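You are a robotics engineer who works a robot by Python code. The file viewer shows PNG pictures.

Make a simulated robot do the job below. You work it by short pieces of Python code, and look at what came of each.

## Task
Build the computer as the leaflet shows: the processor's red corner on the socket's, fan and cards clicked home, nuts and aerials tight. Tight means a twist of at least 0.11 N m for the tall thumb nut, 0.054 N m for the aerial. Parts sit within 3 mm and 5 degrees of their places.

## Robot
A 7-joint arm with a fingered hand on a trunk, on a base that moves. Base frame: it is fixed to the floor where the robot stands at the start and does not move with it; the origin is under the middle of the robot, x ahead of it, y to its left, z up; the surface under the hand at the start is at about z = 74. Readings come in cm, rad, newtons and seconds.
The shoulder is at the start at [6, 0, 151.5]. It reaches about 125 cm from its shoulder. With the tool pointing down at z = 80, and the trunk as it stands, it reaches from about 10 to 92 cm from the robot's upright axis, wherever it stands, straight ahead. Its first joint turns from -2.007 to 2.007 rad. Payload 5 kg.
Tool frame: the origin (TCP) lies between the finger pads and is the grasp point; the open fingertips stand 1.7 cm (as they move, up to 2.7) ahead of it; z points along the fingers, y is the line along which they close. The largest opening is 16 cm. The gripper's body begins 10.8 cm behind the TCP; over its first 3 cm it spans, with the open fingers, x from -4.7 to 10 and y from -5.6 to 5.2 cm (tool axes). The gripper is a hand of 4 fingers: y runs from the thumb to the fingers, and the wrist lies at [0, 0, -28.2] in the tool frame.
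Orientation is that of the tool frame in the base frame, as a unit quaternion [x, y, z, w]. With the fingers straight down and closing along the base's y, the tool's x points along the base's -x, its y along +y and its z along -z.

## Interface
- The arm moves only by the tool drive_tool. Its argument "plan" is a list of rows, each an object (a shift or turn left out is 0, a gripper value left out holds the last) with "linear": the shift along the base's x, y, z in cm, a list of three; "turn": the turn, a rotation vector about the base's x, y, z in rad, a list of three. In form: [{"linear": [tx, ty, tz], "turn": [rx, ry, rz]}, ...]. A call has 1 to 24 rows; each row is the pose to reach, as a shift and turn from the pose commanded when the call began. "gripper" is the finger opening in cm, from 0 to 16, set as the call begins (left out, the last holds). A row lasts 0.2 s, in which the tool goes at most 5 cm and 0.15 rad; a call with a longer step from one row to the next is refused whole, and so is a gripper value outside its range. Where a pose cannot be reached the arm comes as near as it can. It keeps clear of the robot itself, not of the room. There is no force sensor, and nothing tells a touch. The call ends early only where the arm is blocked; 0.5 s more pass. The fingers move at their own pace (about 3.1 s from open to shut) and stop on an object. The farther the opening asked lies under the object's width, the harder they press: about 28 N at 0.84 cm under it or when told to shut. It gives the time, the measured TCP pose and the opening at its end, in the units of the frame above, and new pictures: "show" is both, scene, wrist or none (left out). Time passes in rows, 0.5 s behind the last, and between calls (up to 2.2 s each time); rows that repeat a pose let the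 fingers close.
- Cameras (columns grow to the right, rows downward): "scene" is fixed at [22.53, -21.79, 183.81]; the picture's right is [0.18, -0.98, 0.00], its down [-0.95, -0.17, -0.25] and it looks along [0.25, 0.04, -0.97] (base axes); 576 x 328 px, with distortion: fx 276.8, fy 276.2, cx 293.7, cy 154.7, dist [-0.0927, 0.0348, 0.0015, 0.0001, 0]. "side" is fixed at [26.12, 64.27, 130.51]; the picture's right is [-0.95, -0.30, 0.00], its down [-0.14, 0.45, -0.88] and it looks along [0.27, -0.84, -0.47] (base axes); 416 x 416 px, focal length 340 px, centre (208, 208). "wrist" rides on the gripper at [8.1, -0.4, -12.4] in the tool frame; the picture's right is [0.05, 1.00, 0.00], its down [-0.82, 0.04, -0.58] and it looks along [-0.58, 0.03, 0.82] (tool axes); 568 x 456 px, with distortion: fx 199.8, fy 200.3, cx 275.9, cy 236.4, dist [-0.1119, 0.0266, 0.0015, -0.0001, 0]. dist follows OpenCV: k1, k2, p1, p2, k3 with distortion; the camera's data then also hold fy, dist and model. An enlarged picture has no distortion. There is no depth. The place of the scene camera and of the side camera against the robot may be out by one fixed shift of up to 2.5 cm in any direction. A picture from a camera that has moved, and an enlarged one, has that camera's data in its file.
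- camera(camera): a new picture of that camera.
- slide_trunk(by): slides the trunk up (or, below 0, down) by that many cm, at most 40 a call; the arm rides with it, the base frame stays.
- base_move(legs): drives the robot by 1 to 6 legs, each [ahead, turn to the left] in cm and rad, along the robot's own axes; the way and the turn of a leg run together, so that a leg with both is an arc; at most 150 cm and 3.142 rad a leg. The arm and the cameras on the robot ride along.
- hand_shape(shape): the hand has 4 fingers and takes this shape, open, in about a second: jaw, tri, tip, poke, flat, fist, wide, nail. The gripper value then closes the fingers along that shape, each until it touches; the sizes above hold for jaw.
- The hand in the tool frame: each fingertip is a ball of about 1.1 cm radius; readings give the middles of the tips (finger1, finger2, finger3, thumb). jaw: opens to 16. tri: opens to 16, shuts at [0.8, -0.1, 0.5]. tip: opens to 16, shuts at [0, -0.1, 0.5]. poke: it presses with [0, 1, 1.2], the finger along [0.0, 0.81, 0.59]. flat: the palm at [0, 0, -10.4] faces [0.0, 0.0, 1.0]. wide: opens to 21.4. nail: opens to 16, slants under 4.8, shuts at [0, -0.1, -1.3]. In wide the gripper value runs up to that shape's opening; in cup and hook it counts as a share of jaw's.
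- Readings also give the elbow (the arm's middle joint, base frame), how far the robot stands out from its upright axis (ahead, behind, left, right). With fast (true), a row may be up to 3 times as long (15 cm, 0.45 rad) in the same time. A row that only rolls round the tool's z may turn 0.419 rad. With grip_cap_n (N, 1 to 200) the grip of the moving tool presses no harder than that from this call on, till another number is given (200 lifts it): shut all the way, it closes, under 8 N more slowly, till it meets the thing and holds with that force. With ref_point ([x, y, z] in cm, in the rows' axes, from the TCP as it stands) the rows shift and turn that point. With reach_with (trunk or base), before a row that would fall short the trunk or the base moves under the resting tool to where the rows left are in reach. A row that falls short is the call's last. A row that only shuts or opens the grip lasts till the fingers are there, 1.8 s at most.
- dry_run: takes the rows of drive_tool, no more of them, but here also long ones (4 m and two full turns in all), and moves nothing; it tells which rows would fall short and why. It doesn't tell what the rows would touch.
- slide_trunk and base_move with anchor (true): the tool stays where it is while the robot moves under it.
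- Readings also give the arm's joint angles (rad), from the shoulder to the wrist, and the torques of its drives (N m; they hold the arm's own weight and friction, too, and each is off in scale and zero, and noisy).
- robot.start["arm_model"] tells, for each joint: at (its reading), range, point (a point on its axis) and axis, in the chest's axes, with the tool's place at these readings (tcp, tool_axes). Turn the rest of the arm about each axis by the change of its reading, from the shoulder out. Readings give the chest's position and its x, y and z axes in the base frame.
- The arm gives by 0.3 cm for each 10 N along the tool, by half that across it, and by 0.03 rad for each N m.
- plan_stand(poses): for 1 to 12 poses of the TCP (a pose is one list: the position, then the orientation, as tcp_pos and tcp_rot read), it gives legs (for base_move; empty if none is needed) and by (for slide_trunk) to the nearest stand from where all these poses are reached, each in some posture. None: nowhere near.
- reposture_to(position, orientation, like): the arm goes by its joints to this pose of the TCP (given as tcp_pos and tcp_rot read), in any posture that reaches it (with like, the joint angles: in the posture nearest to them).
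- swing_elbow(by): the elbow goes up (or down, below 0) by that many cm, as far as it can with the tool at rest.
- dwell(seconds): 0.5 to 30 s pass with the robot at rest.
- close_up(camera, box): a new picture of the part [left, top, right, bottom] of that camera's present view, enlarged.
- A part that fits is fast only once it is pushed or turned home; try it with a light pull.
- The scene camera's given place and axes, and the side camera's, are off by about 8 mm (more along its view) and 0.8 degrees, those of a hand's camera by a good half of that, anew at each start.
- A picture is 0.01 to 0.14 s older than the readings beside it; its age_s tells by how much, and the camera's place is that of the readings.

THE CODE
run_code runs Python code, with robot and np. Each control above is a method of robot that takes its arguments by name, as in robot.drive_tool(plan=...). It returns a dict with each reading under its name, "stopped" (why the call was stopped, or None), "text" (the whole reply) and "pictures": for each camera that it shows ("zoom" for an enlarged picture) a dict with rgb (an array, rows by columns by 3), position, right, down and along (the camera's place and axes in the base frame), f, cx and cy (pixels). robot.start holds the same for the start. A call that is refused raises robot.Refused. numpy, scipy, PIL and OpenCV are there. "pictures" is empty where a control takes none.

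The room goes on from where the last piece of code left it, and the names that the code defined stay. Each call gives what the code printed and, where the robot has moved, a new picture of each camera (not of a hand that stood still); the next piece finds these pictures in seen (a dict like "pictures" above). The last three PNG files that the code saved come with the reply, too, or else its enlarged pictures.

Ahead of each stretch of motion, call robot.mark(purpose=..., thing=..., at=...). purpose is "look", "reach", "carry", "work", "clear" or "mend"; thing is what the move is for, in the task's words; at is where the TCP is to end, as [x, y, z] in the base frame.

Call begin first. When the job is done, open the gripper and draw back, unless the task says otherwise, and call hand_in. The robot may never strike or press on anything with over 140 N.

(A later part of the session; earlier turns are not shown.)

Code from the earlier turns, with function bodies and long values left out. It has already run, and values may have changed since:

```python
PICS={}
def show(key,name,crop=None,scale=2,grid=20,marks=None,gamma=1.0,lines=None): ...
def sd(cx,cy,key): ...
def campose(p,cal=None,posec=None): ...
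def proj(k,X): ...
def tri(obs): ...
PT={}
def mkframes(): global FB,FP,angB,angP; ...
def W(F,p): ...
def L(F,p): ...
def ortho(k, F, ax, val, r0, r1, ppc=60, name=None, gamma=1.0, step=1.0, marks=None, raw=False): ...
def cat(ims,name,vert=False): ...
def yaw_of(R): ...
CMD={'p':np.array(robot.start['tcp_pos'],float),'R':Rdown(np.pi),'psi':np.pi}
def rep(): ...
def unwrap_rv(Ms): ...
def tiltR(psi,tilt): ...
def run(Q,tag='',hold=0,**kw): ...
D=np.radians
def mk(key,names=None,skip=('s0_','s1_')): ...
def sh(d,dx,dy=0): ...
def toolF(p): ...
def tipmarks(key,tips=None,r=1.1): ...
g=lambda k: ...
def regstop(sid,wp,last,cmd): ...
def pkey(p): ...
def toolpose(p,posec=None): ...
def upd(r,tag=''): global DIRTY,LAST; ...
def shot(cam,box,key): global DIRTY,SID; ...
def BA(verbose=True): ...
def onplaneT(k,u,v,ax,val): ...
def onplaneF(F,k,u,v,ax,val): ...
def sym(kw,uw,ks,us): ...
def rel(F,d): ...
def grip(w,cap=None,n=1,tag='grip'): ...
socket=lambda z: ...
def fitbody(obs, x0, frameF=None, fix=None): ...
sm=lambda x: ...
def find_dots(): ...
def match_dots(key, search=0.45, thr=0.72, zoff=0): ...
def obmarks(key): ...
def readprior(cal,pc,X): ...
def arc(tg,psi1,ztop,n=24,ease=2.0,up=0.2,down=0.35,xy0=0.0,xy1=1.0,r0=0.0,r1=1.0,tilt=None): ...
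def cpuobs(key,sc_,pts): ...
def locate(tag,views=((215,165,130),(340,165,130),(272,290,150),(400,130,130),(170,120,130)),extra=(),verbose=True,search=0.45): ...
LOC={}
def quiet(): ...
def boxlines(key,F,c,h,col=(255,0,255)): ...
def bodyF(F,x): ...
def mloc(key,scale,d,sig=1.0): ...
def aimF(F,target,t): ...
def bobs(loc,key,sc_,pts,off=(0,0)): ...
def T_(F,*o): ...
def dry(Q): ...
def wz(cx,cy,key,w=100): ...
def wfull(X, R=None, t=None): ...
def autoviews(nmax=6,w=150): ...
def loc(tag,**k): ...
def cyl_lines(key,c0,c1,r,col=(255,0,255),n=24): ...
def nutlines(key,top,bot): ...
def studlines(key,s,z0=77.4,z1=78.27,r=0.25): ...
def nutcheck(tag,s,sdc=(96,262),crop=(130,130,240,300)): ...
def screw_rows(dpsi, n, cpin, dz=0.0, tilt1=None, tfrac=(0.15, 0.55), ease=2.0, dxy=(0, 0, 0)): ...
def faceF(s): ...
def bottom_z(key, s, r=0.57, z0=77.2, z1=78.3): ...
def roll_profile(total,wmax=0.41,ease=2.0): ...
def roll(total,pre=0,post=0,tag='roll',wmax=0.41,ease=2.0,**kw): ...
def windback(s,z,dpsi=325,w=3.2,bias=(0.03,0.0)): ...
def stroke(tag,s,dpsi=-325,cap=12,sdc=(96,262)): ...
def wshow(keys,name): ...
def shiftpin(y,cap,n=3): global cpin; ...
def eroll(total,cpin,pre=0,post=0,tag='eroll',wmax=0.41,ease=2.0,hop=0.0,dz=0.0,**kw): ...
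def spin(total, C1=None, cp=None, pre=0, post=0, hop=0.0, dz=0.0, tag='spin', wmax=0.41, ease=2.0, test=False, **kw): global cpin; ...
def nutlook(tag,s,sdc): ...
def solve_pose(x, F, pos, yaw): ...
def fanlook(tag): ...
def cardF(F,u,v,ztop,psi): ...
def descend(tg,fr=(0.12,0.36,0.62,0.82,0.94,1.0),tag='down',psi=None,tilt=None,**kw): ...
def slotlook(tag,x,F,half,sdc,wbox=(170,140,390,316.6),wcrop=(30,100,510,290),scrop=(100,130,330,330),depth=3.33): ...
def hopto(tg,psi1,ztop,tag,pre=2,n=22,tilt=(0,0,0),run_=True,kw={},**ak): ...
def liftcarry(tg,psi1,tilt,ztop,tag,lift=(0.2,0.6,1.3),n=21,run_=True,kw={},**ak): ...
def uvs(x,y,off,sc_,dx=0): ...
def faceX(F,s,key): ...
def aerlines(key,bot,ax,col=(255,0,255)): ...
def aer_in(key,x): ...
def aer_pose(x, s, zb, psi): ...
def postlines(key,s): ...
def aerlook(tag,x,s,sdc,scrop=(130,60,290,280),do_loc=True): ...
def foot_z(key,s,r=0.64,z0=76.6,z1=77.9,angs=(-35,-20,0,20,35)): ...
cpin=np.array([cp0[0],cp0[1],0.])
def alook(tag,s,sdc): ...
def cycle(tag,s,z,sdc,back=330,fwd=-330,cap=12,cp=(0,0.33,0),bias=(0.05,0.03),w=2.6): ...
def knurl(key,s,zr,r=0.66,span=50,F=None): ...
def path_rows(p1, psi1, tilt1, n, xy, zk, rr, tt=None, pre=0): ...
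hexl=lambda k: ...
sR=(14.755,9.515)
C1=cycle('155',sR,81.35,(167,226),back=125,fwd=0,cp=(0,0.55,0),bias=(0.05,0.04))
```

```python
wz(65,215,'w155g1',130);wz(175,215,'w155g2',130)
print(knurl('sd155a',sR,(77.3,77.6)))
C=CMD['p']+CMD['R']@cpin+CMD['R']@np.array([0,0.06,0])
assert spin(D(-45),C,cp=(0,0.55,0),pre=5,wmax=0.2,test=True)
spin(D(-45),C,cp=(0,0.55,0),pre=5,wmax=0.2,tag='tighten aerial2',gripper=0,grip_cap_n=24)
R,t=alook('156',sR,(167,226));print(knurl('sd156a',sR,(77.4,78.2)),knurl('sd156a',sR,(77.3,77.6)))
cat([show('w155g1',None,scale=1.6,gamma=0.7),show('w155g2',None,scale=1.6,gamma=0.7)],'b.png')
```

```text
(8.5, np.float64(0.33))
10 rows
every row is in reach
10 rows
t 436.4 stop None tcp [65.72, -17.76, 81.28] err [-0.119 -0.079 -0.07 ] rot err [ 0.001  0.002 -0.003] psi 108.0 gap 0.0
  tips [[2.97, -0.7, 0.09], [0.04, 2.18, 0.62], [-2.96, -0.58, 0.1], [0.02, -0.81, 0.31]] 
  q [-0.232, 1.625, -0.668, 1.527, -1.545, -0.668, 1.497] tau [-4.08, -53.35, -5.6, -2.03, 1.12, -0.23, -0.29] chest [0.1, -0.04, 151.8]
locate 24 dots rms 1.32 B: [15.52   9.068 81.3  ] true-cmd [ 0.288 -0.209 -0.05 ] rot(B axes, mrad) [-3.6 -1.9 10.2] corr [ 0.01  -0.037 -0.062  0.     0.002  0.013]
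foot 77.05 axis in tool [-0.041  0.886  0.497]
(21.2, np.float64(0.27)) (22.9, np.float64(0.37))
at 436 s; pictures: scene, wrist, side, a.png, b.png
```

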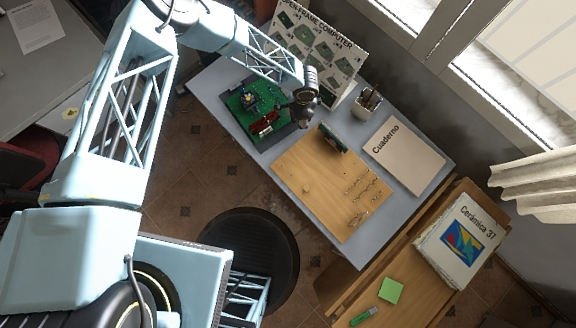

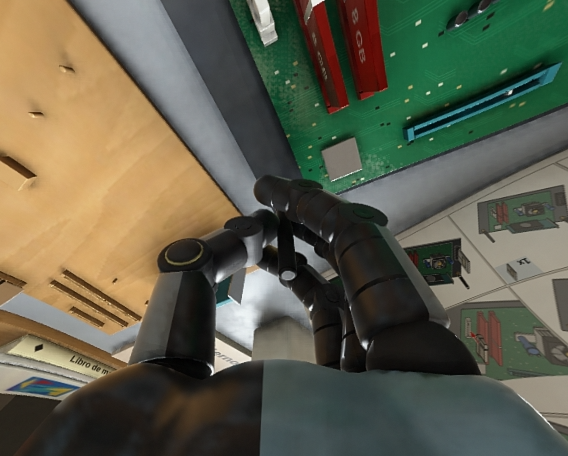

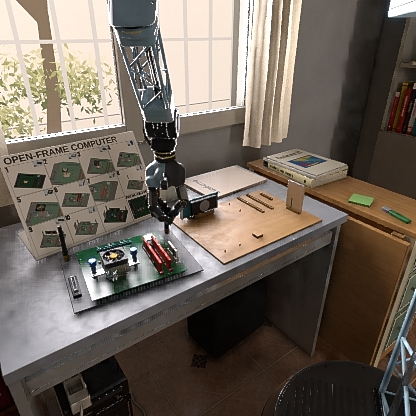

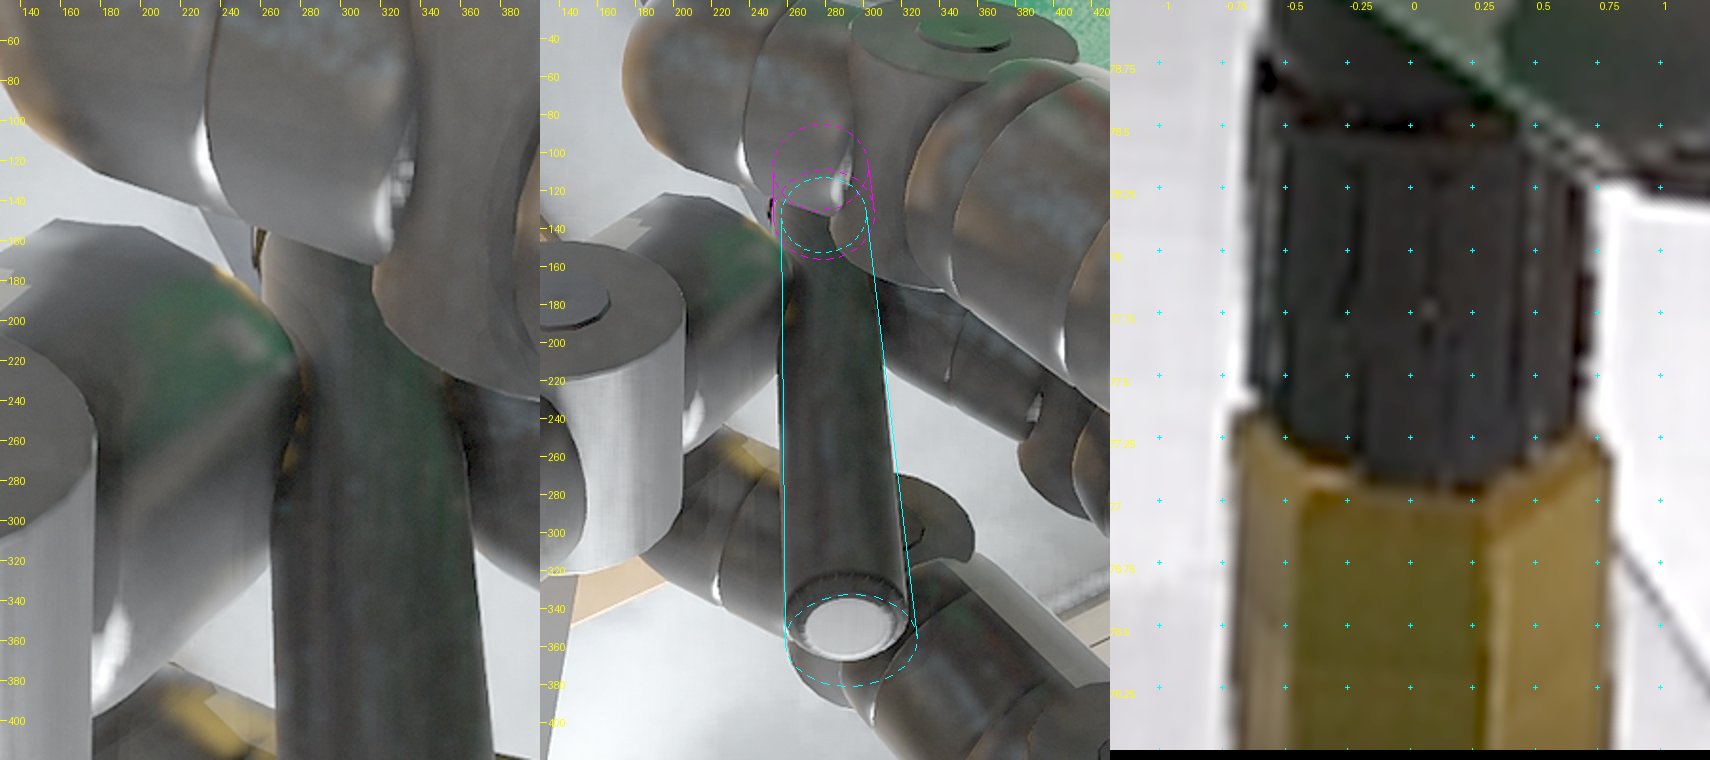

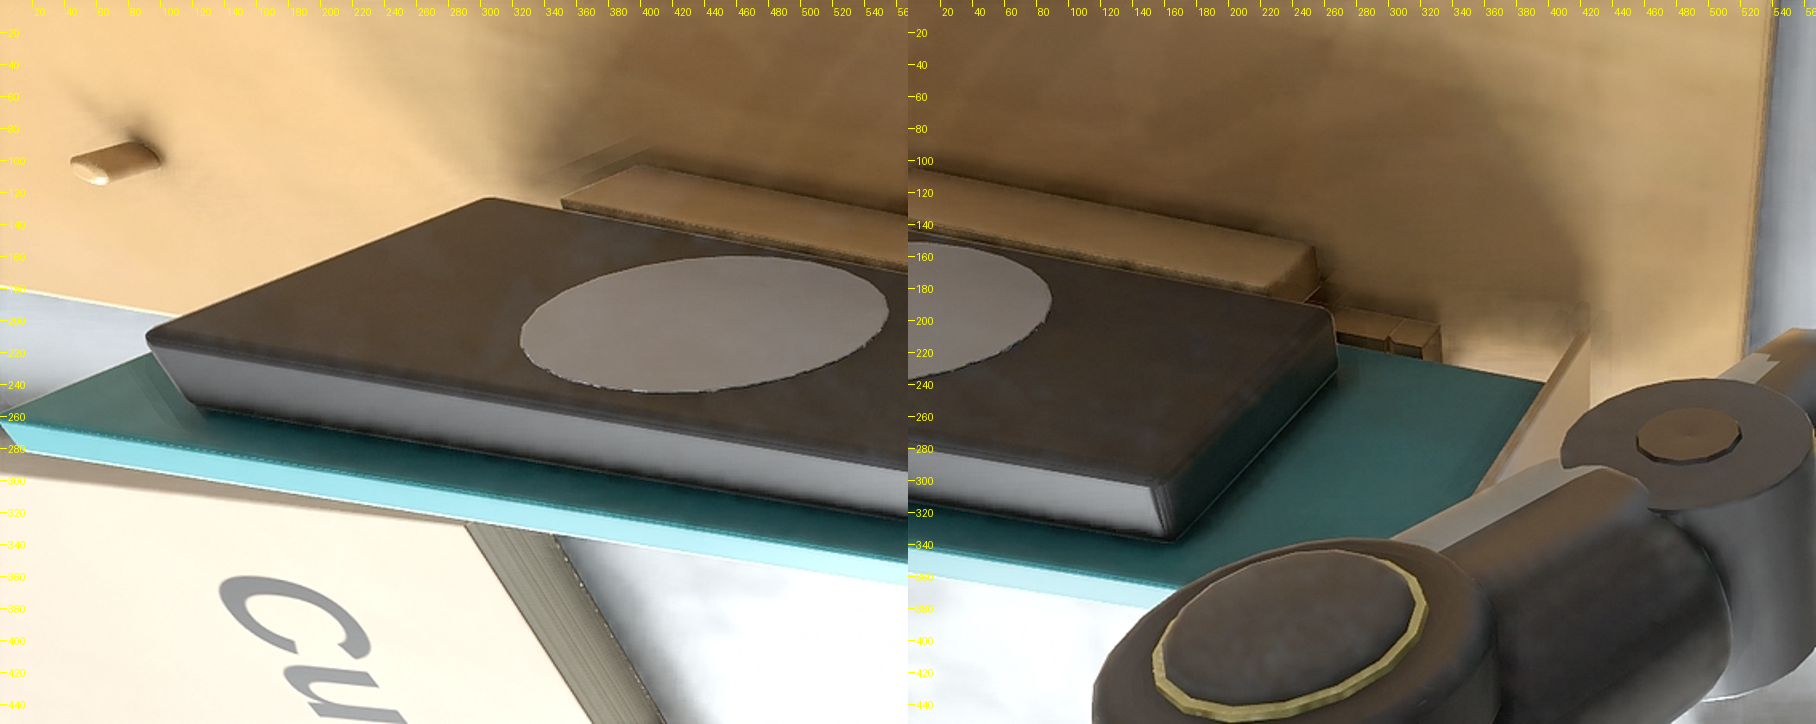

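```python
assert spin(D(-40),wmax=0.2,test=True)
spin(D(-40),wmax=0.2,tag='tighten aerial2')
R,t=alook('157',sR,(167,226));print(knurl('sd157a',sR,(77.4,78.2)),knurl('sd157a',sR,(77.3,77.6)))
```

```text
5 rows
every row is in reach
5 rows
t 437.7 stop None tcp [65.63, -17.19, 81.18] err [-0.222  0.115 -0.17 ] rot err [0.005 0.003 0.003] psi 68.0 gap 0.0
  tips [[2.97, -0.7, 0.09], [0.04, 2.18, 0.62], [-2.96, -0.58, 0.1], [0.02, -0.81, 0.31]] 
  q [-0.23, 1.616, -0.653, 1.531, -1.552, -0.658, 2.192] tau [-1.31, -52.24, -7.11, -3.16, 1.1, 0.26, -0.39] chest [0.1, -0.01, 151.8]
locate 15 dots rms 1.28 B: [15.065  8.726 81.272] true-cmd [ 0.114 -0.301 -0.078] rot(B axes, mrad) [-5.2  3.7 10. ] corr [-0.046  0.007  0.005  0.001 -0.     0.009]
foot 77.03 axis in tool [-0.015  0.85   0.497]
(12.2, np.float64(0.35)) (10.0, np.float64(0.33))
at 438 s; pictures: scene, wrist, side, a.png
```

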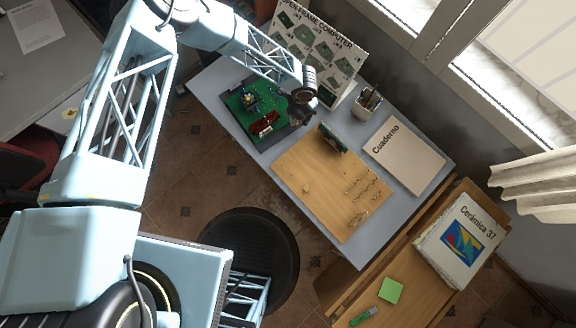

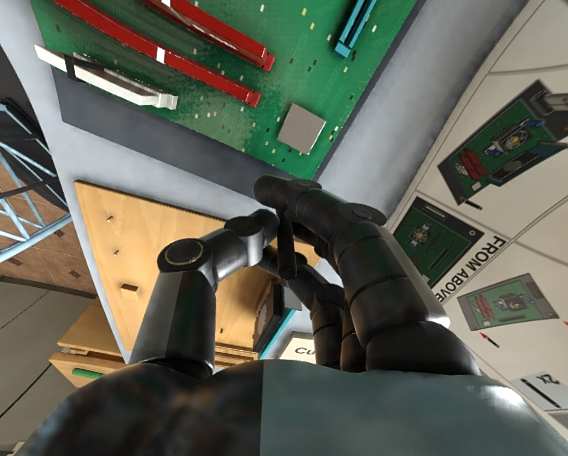

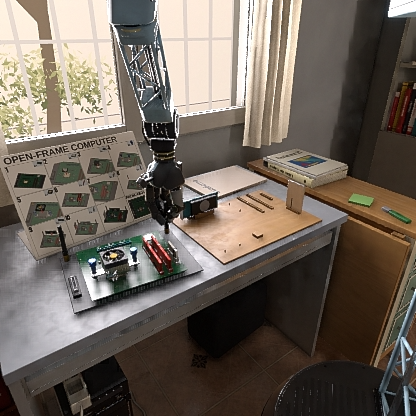

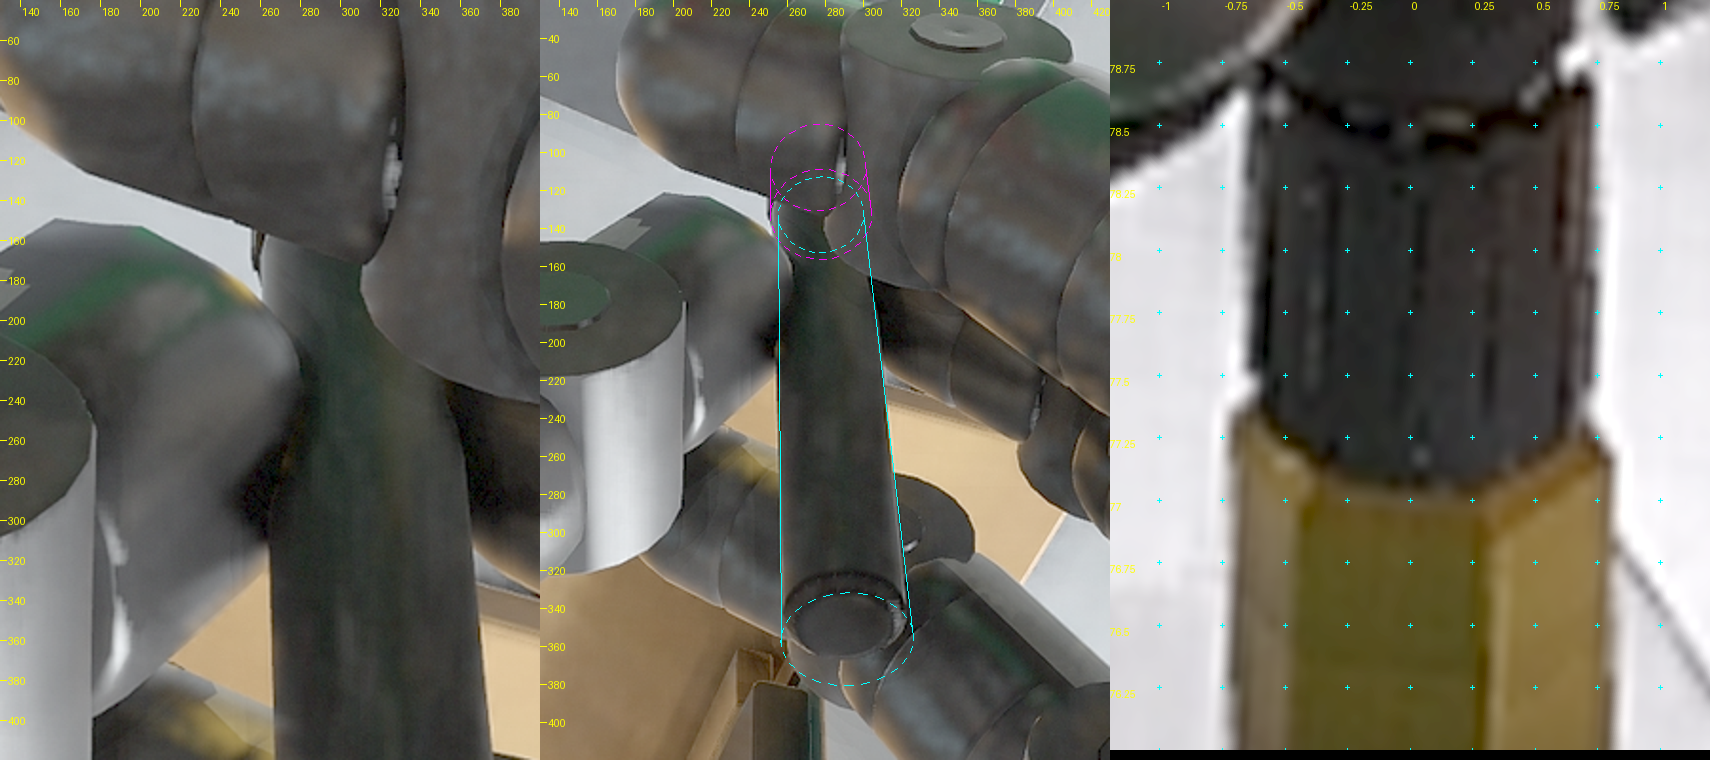

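```python
assert spin(D(-41),wmax=0.2,test=True)
spin(D(-41),wmax=0.2,tag='tighten aerial2')
R,t=alook('158',sR,(167,226));print(knurl('sd158a',sR,(77.4,78.2)),knurl('sd158a',sR,(77.3,77.6)))
```

```text
5 rows
every row is in reach
5 rows
t 439.1 stop None tcp [65.88, -16.86, 81.22] err [-0.232  0.161 -0.13 ] rot err [ 0.003 -0.003  0.005] psi 27.0 gap 0.0
  tips [[2.97, -0.7, 0.09], [0.04, 2.18, 0.62], [-2.96, -0.58, 0.1], [0.02, -0.81, 0.31]] 
  q [-0.229, 1.613, -0.646, 1.525, -1.555, -0.649, 2.909] tau [0.45, -50.45, -9.72, -0.64, 1.0, 1.67, -0.15] chest [0.11, 0.01, 151.8]
locate 45 dots rms 1.01 B: [14.499  8.739 81.262] true-cmd [-0.067 -0.279 -0.088] rot(B axes, mrad) [-0.5  6.2  4.8] corr [ 0.11  -0.012 -0.092 -0.001 -0.003  0.001]
foot 77.025 axis in tool [0.008 0.818 0.498]
(11.9, np.float64(0.27)) (10.5, np.float64(0.29))
at 439 s; pictures: scene, wrist, side, a.png
```

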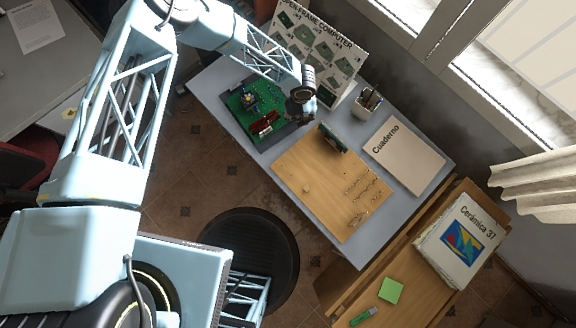

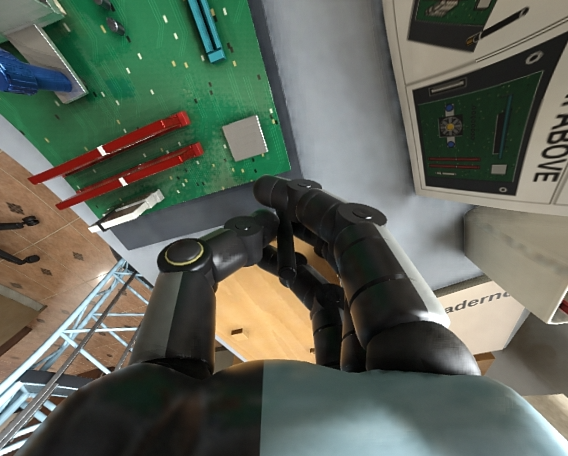

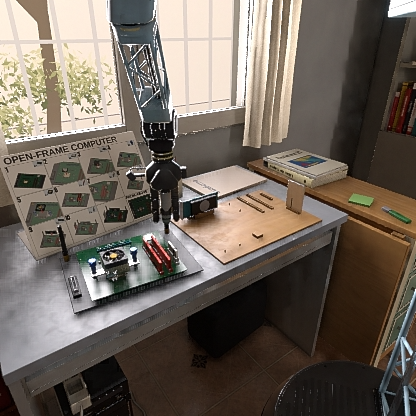

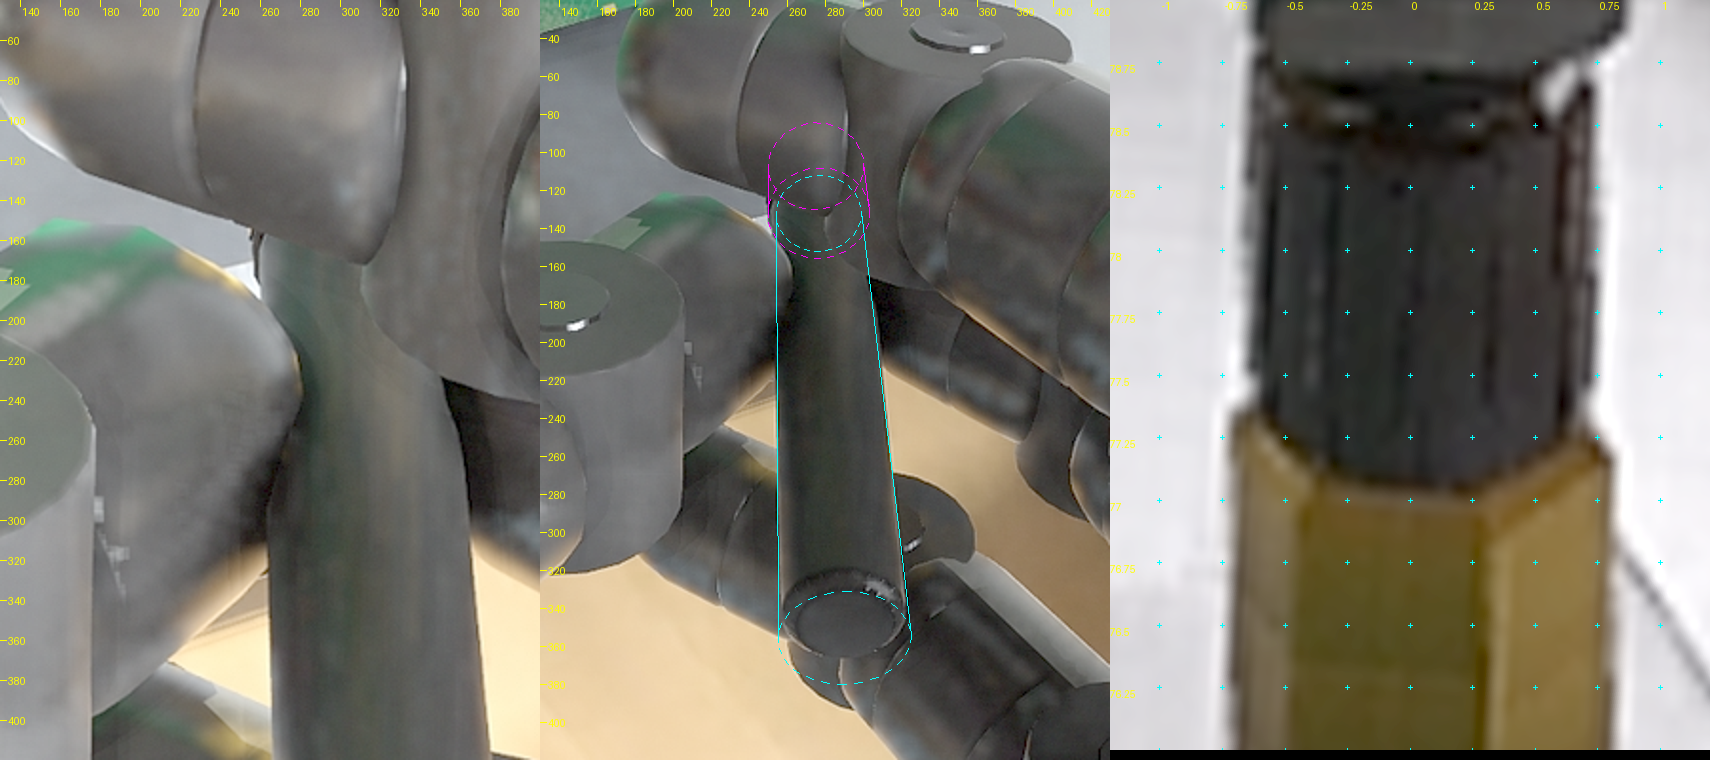

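```python
print(L(FP,PT['hold1k']),L(FB,PT['key_gpu']),L(FB,PT['key_r1']),L(FB,PT['key_ssd']))
# GPU corners
def TT(*o): 
    X=tri([(k,u/s,v/s) for k,u,v,s in o]);return np.round(L(FP,X),2),[np.round(proj(k,X)-np.array([u,v])/s,1) for k,u,v,s in o]
print('shroud top right front',TT(('w144d',479,228,1.6),('w155g1',147,337,1.6),('sd143a',1268-921,397,2)))
print('shroud top left front',TT(('w144d',455,549,1.6),('w155g2',1156-908,484,1.6),('sd143a',975-921,490,2)))
print('pcb top right front',TT(('w144d',425,189,1.6),('w155g1',0,424,1.6),('sd143a',1287-921,355,2)))
cat([ortho('w144d',FP,2,75.68,(-17.5,-3),(9,13.5),110,step=1.0,gamma=0.7),ortho('w155g2',FP,2,75.68,(-17.5,-3),(9,13.5),110,step=1.0,gamma=0.6)],'a.png',vert=True)
ks=[k for k in PICS if PICS[k]['cam']=='wrist' and all(0<x<lim for x,lim in zip(proj(k,W(FB,[2.6,8,76.8])),(568,456))) and all(0<x<lim for x,lim in zip(proj(k,W(FB,[-6.6,8,76.8])),(568,456)))];print(ks)
kl=[k for k in PICS if PICS[k]['cam']=='wrist' and all(20<x<lim for x,lim in zip(proj(k,W(FB,[-6.6,8,76.8])),(548,436))) and PICS[k]['stop'] in LOC];print(kl)
kr=[k for k in PICS if PICS[k]['cam']=='wrist' and all(20<x<lim for x,lim in zip(proj(k,W(FB,[2.6,8,76.8])),(548,436))) and PICS[k]['stop'] in LOC];print(kr)
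```

```text
[ 8.018  8.156 75.499] [-4.796  7.988 76.68 ] [ 5.497 -1.796 76.659] [-14.781  -2.61   76.657]
shroud top right front (array([-5.07, 10.07, 81.23]), [array([-1.3,  0.5]), array([-6.8, -1.3]), array([-0.6,  0.9])])
shroud top left front (array([-14.92,  10.05,  81.25]), [array([-0.8,  0.5]), array([ 0.3, -2.6]), array([ 0. , -0.4])])
pcb top right front (array([-3.59, 11.21, 81.82]), [array([-1.2, -0.3]), array([-2.2, -5.2]), array([-1.1, -1. ])])
['w0c', 'w1d', 'w26_0', 'w28_3', 'w29_1', 'w39_3', 'w40_3', 'w80_4', 'w96e', 'w99_1', 'w130_0', 'w130_1', 'w131_0', 'w134o_0', 'w135o_0', 'w135_0', 'w136o_0', 'w151_2', 'w155o_0', 'w155_0']
['w11_1', 'w17_1', 'w18_1', 'w22w', 'w23_2', 'w24_3', 'w25_3', 'w26_0', 'w27_2', 'w28_1', 'w28_3', 'w29_1', 'w39_3', 'w39_4', 'w40_3', 'w40_4', 'w80_2', 'w80_4', 'w81_1', 'w82_3', 'w83_1', 'w84_3', 'w84_4', 'w85_1', 'w86_3', 'w87_1', 'w88_3', 'w88_4', 'w89_4', 'w90_1', 'w96_0', 'w96_4', 'w96a', 'w96e', 'w98_0', 'w99_0', 'w99_1', 'w100_3', 'w100a', 'w102_0', 'w103_0', 'w104_3', 'w117_4', 'w118_4', 'w119_4', 'w123_0', 'w124_0', 'w125_0', 'w126_0', 'w130_0', 'w130_1', 'w130a', 'w131_0', 'w131a', 'w133_2', 'w133b', 'w134o_0', 'w134_2', 'w134b', 'w135o_0', 'w135_0', 'w135_2', 'w135b', 'w136o_0', 'w136_0', 'w140_0', 'w140t_0', 'w141_3', 'w142_2', 'w142b', 'w151_0', 'w151_2', 'w155o_0', 'w155_0']
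['w17a', 'w19a', 'w26_0', 'w27_0', 'w28_3', 'w29_1', 'w39_3', 'w40_3', 'w80_4', 'w81_0', 'w82_4', 'w83_0', 'w85_0', 'w86_4', 'w87_0', 'w88_5', 'w89_0', 'w90_0', 'w91h', 'w96_2', 'w96e', 'w97_1', 'w97_4', 'w98_2', 'w98_3', 'w99_1', 'w100_1', 'w100_4', 'w101_1', 'w101_3', 'w102_2', 'w103_2', 'w103_4', 'w104_1', 'w104_4', 'w109_0', 'w110_1', 'w111_5', 'w112_4', 'w113_5', 'w116_3', 'w117_0', 'w118_3', 'w119_0', 'w123_1', 'w124_1', 'w125_1', 'w126_1', 'w130_0', 'w130_1', 'w131_0', 'w133_0', 'w134o_0', 'w134_0', 'w135o_0', 'w135_0', 'w136o_0', 'w141_1', 'w142_0', 'w147_1', 'w147_2', 'w147_3', 'w148_0', 'w148_1', 'w148_3', 'w149_1', 'w149_3', 'w150_1', 'w150_3', 'w151_1', 'w151_2', 'w151b', 'w152_2', 'w153o_1', 'w153o_3', 'w154o_2', 'w154_3', 'w155o_3', 'w155_3', 'w156_0', 'w156_1', 'w157_1', 'w158_2']
at 439 s; pictures: a.png
```

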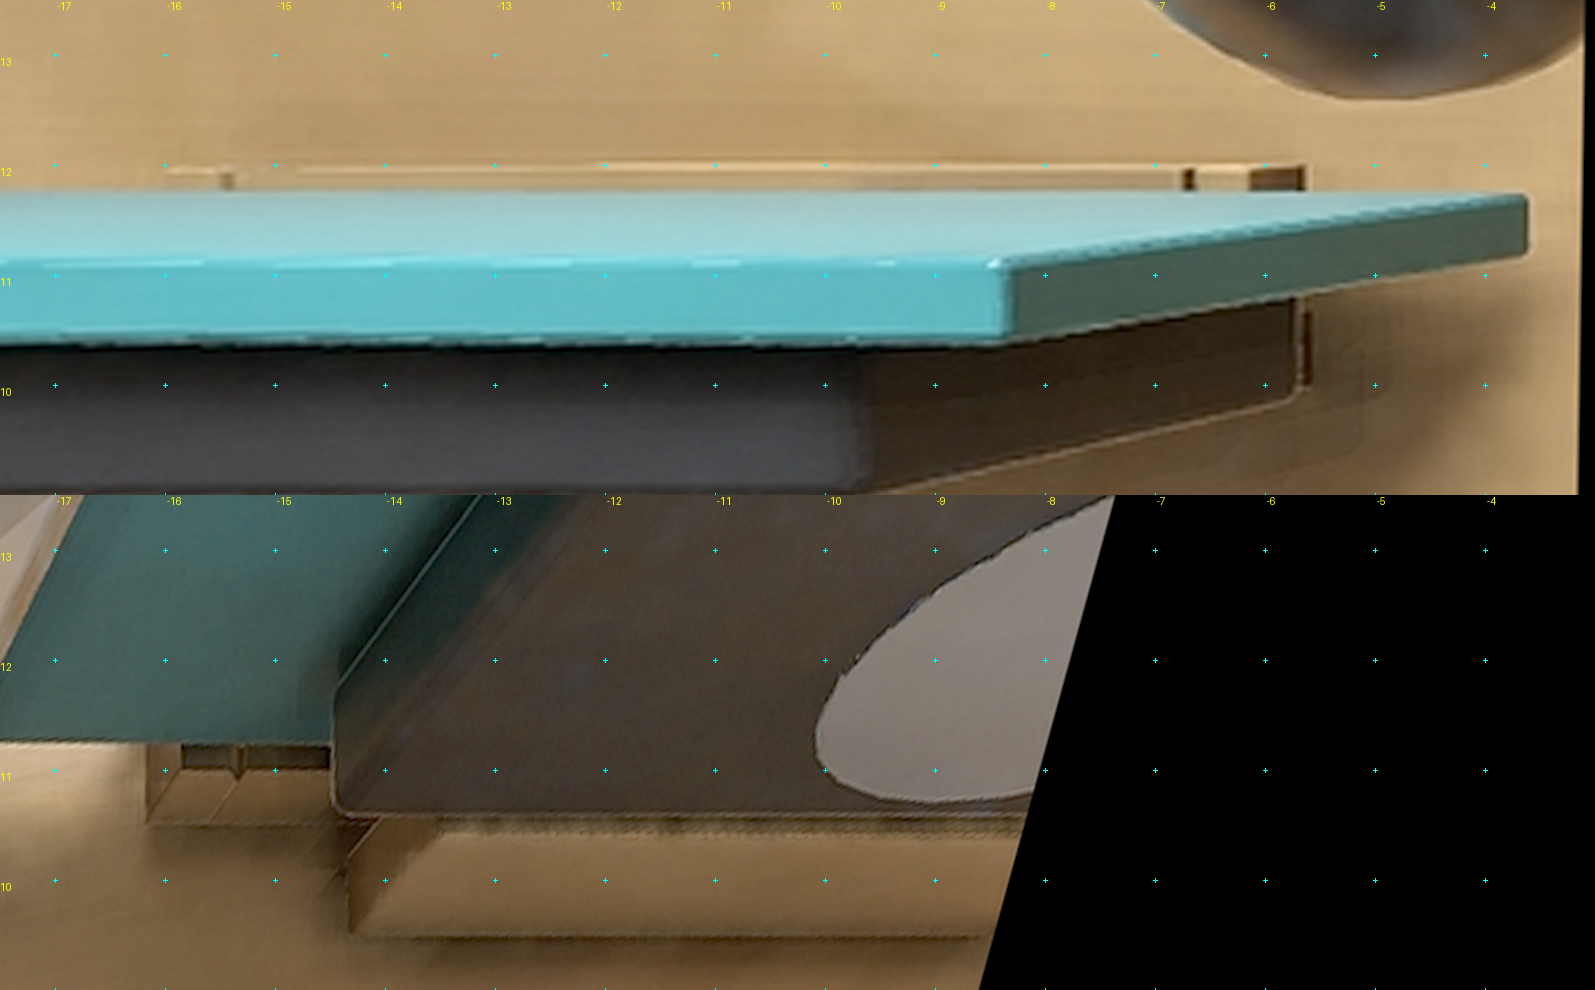

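```python
cat([ortho(k,FB,2,76.8,(-7.5,3.5),(7.0,9.0),150,step=0.5,gamma=0.8) for k in ['w135o_0','w130_0','w156_0','w156_1','w141_3','w141_1']],'a.png',vert=True)
```

```text
at 439 s; pictures: a.png
```

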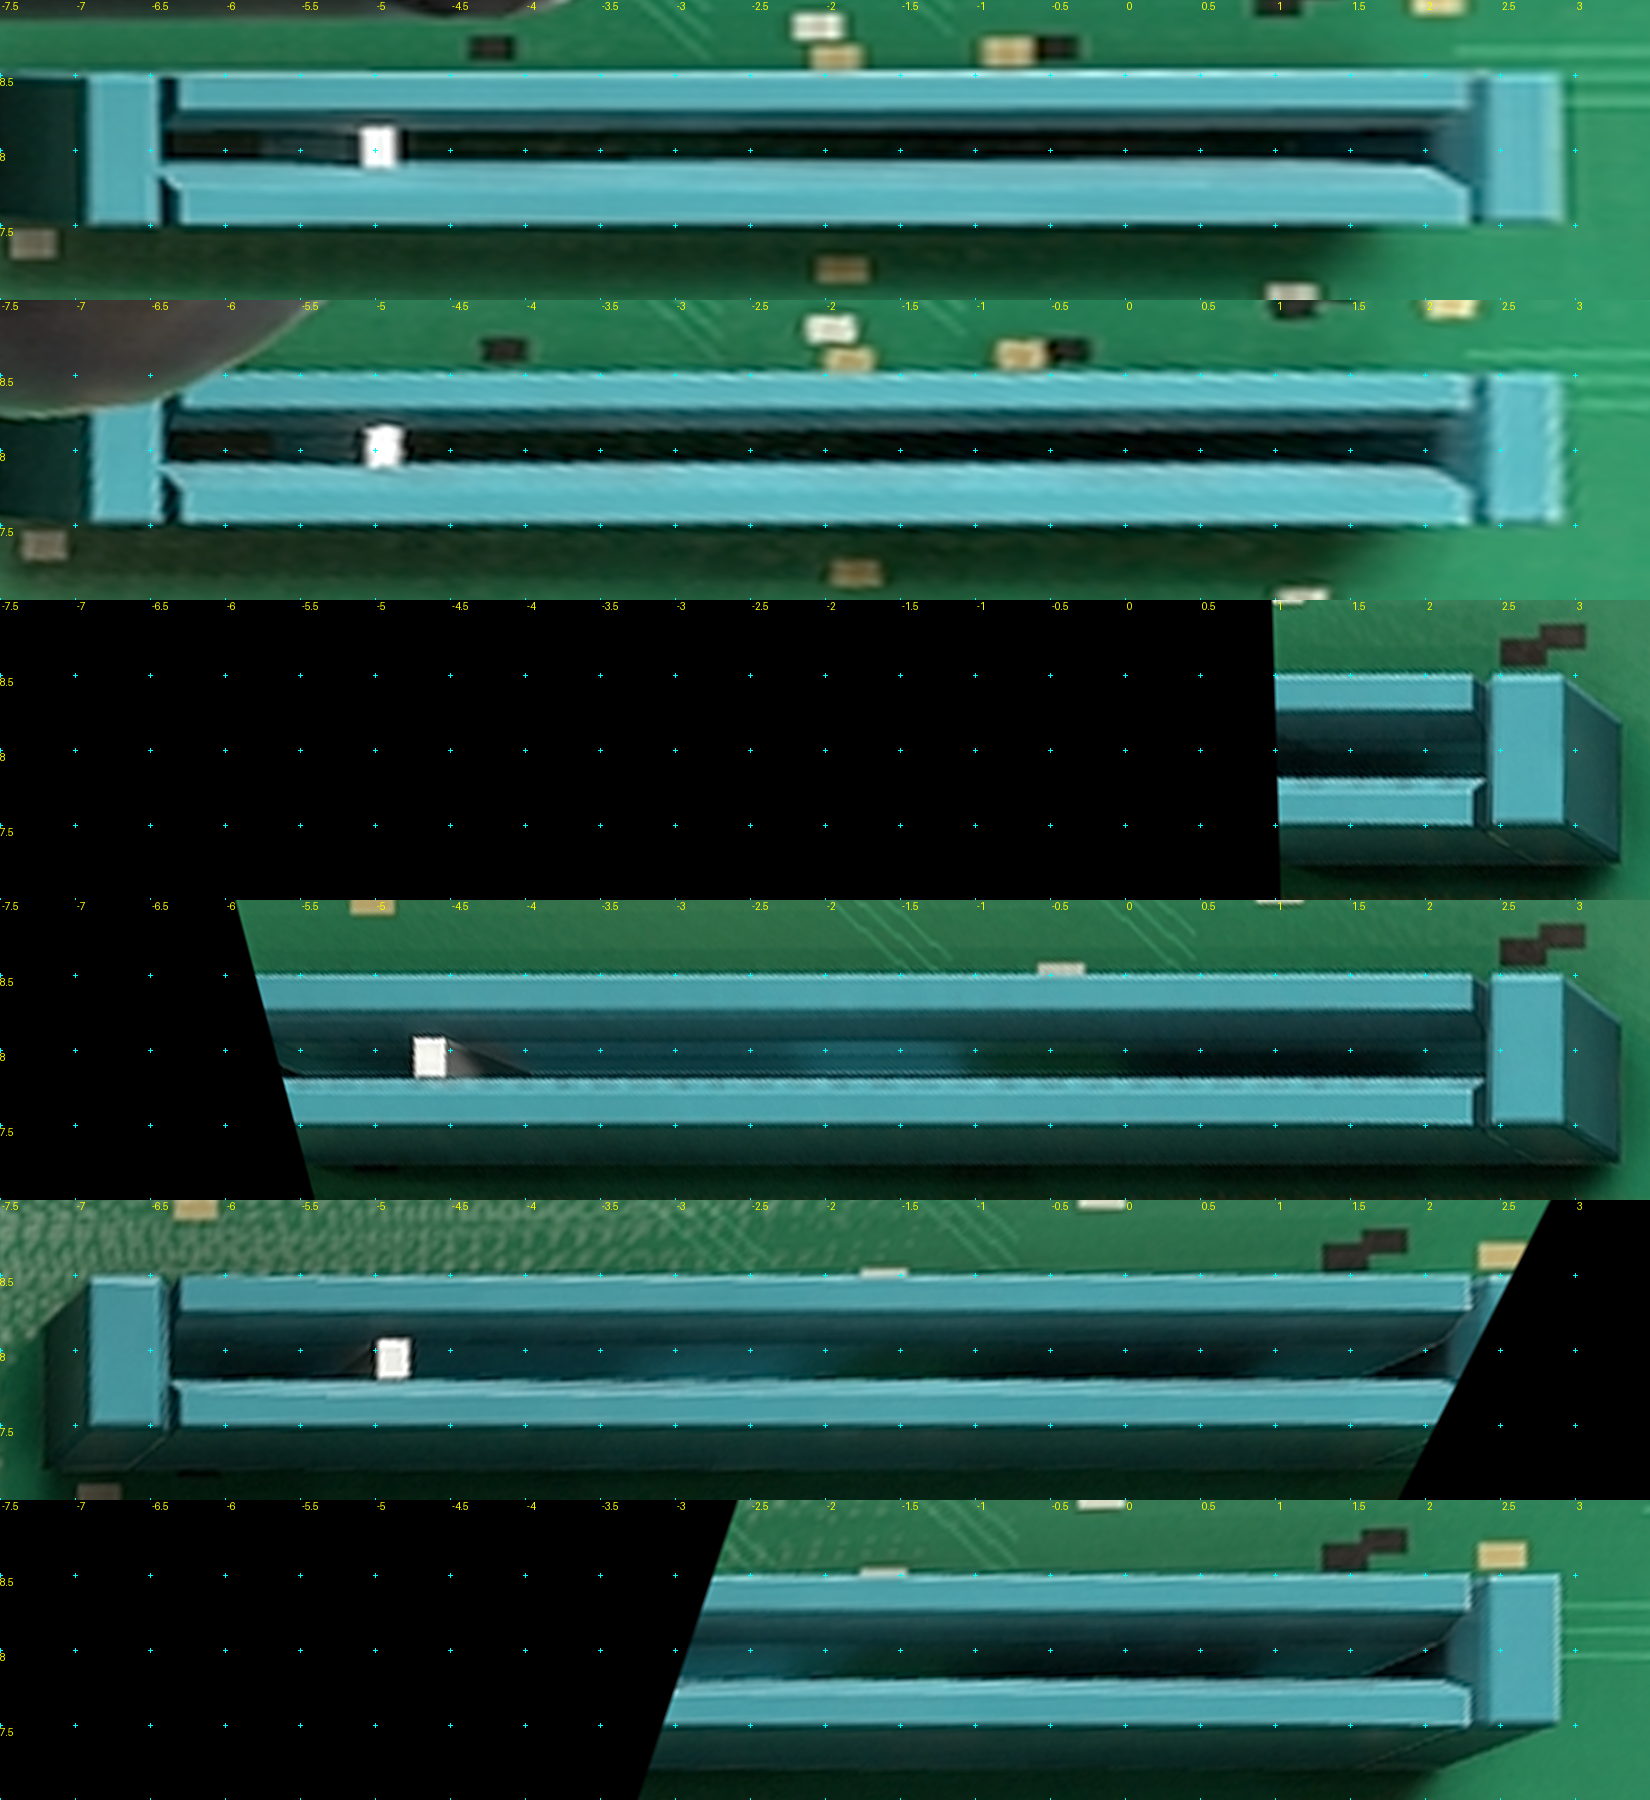

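```python
psiP=D(53.24);tlG=np.array([-0.10,0,0]);cpG=np.array([0,0.0,0.48])
gG=W(FP,[-11.05,10.90,79.9])-tiltR(psiP,tlG)@cpG
Q=path_rows(gG,psiP,tlG,21,(4,15),[(6,88.9),(10,88.9),(21,gG[2])],(3,13),(6,15),pre=2)
print(np.round(np.c_[L(FP,Q[:,:3]),np.degrees(Q[:,3])],1));assert dry(Q)
robot.mark(purpose='reach',thing='graphics card',at=[float(x) for x in gG])
run(Q,'to gpu',gripper=4.2)
sd(167,215,'sd159b');print(knurl('sd159b',sR,(77.4,78.2)),foot_z('sd159b',sR))
shot('wrist',[185,60,365,204.5],'w159a');shot('wrist',[185,170,365,314.5],'w159b');sd(197,203,'sd159a')
Fg=cardF(FP,-11.05,11.47,81.83,psiP)
def gpul(k,F): return boxlines(k,F,[0,0,3.075],[7.45,0.27,3.075],(0,255,255))+boxlines(k,F,[-1.065,-0.84,2.95],[4.935,0.57,2.36],(255,0,255))
cat([show('w159a',None,crop=(100,0,460,456),scale=1.7,gamma=0.7,lines=gpul('w159a',Fg)),show('w159b',None,crop=(100,0,460,456),scale=1.7,gamma=0.7,lines=gpul('w159b',Fg)),show('sd159a',None,crop=(80,60,380,416),scale=2.1,gamma=0.7,lines=gpul('sd159a',Fg))],'a.png')
```

```text
23 rows; max step 2.05 cm 0.053 rad
[[-26.4   6.9  81.4  27. ]
 [-26.4   6.9  81.4  27. ]
 [-26.4   6.9  81.9  27. ]
 [-26.4   6.9  83.3  27. ]
 [-26.4   6.9  85.1  27. ]
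 [-26.4   6.9  86.9  28.5]
 [-25.9   7.   88.3  31.4]
 [-25.    7.3  88.9  34.3]
 [-23.5   7.6  88.9  37.2]
 [-21.6   8.1  88.9  40.1]
 [-19.7   8.6  88.9  43. ]
 [-17.8   9.1  88.9  46. ]
 [-15.8   9.6  88.7  48.9]
 [-13.9  10.1  88.2  51.8]
 [-12.5  10.5  87.3  53.2]
 [-11.5  10.7  86.3  53.2]
 [-11.   10.9  85.2  53.2]
 [-11.   10.9  84.1  53.2]
 [-11.   10.9  82.9  53.2]
 [-11.   10.9  81.9  53.2]
 [-11.   10.9  81.1  53.2]
 [-11.   10.9  80.6  53.2]
 [-11.   10.9  80.4  53.2]]
every row is in reach
t 445.4 stop None tcp [60.32, -31.76, 80.37] err [ 0.208 -0.069 -0.008] rot err [-0.004 -0.003  0.003] psi 53.2 gap 4.16
  tips [[2.99, 3.18, 0.58], [0.01, 3.26, 0.67], [-2.99, 3.18, 0.65], [-0.03, -3.41, 0.44]] 
  q [-0.033, 1.655, -0.681, 1.566, -1.299, -0.632, 2.033] tau [-1.27, -46.64, -7.39, 3.16, 0.15, 0.18, -0.05] chest [0.01, -0.02, 151.76]
(12.4, np.float64(0.33)) 77.03
at 445 s; pictures: scene, wrist, side, a.png
```

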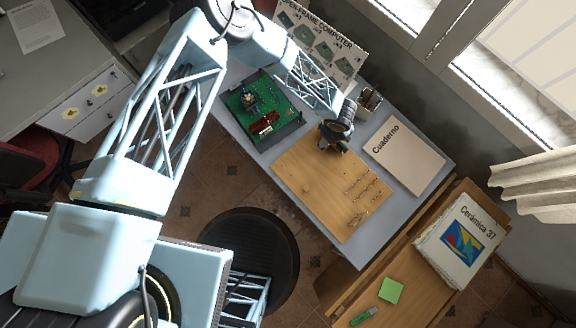

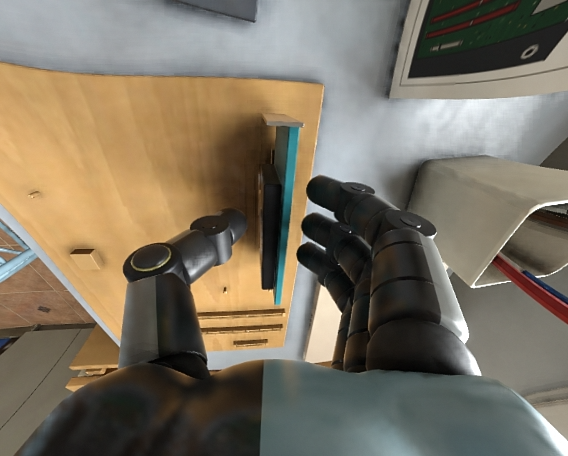

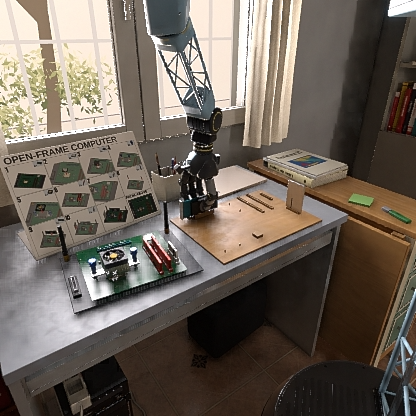

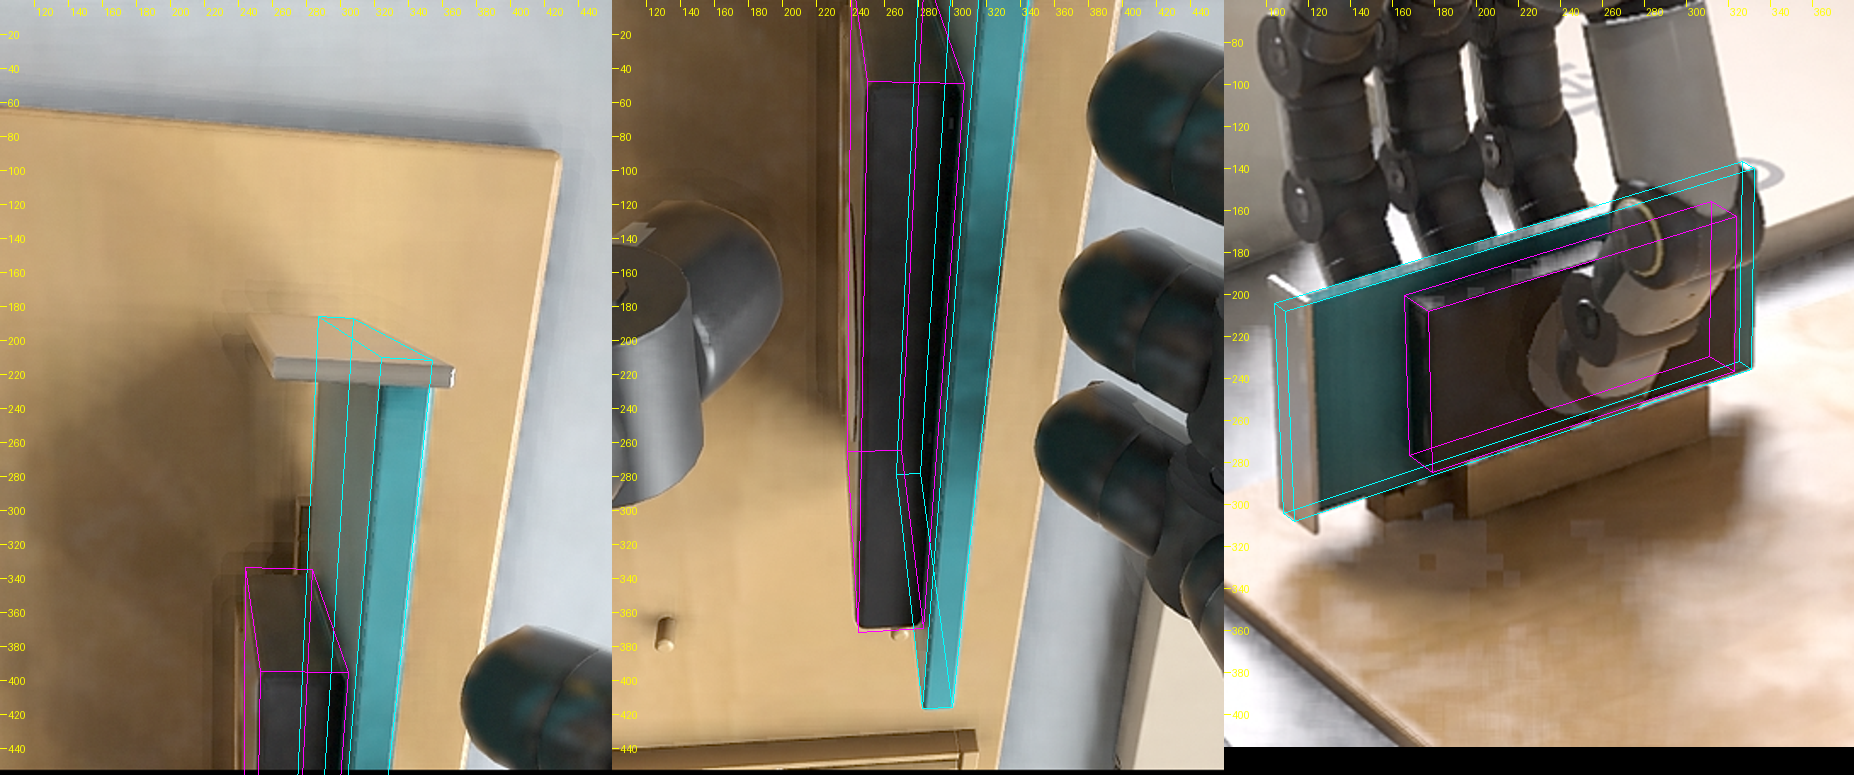

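```python
wz(283,140,'w159c',95);wz(280,290,'w159d',95)
cat([show('w159c',None,scale=1.7,gamma=0.55),show('w159d',None,scale=1.7,gamma=0.7)],'a.png')
cat([ortho('w159c',FP,2,75.68,(-19.5,-13.5),(9.5,12.5),250,step=0.5,gamma=0.5)],'b.png')
print(L(FP,toolpose(PICS['w159c'])[1]),L(FP,campose(PICS['w159c'])[1]),L(FP,PT['brd_BR']),L(FP,PT['brd_FL']))
```

```text
[-11.055  10.93   80.288] [-19.398   9.35   92.89 ] [20.86  14.88  74.777] [-20.86  -14.88   74.777]
at 445 s; pictures: a.png, b.png
```

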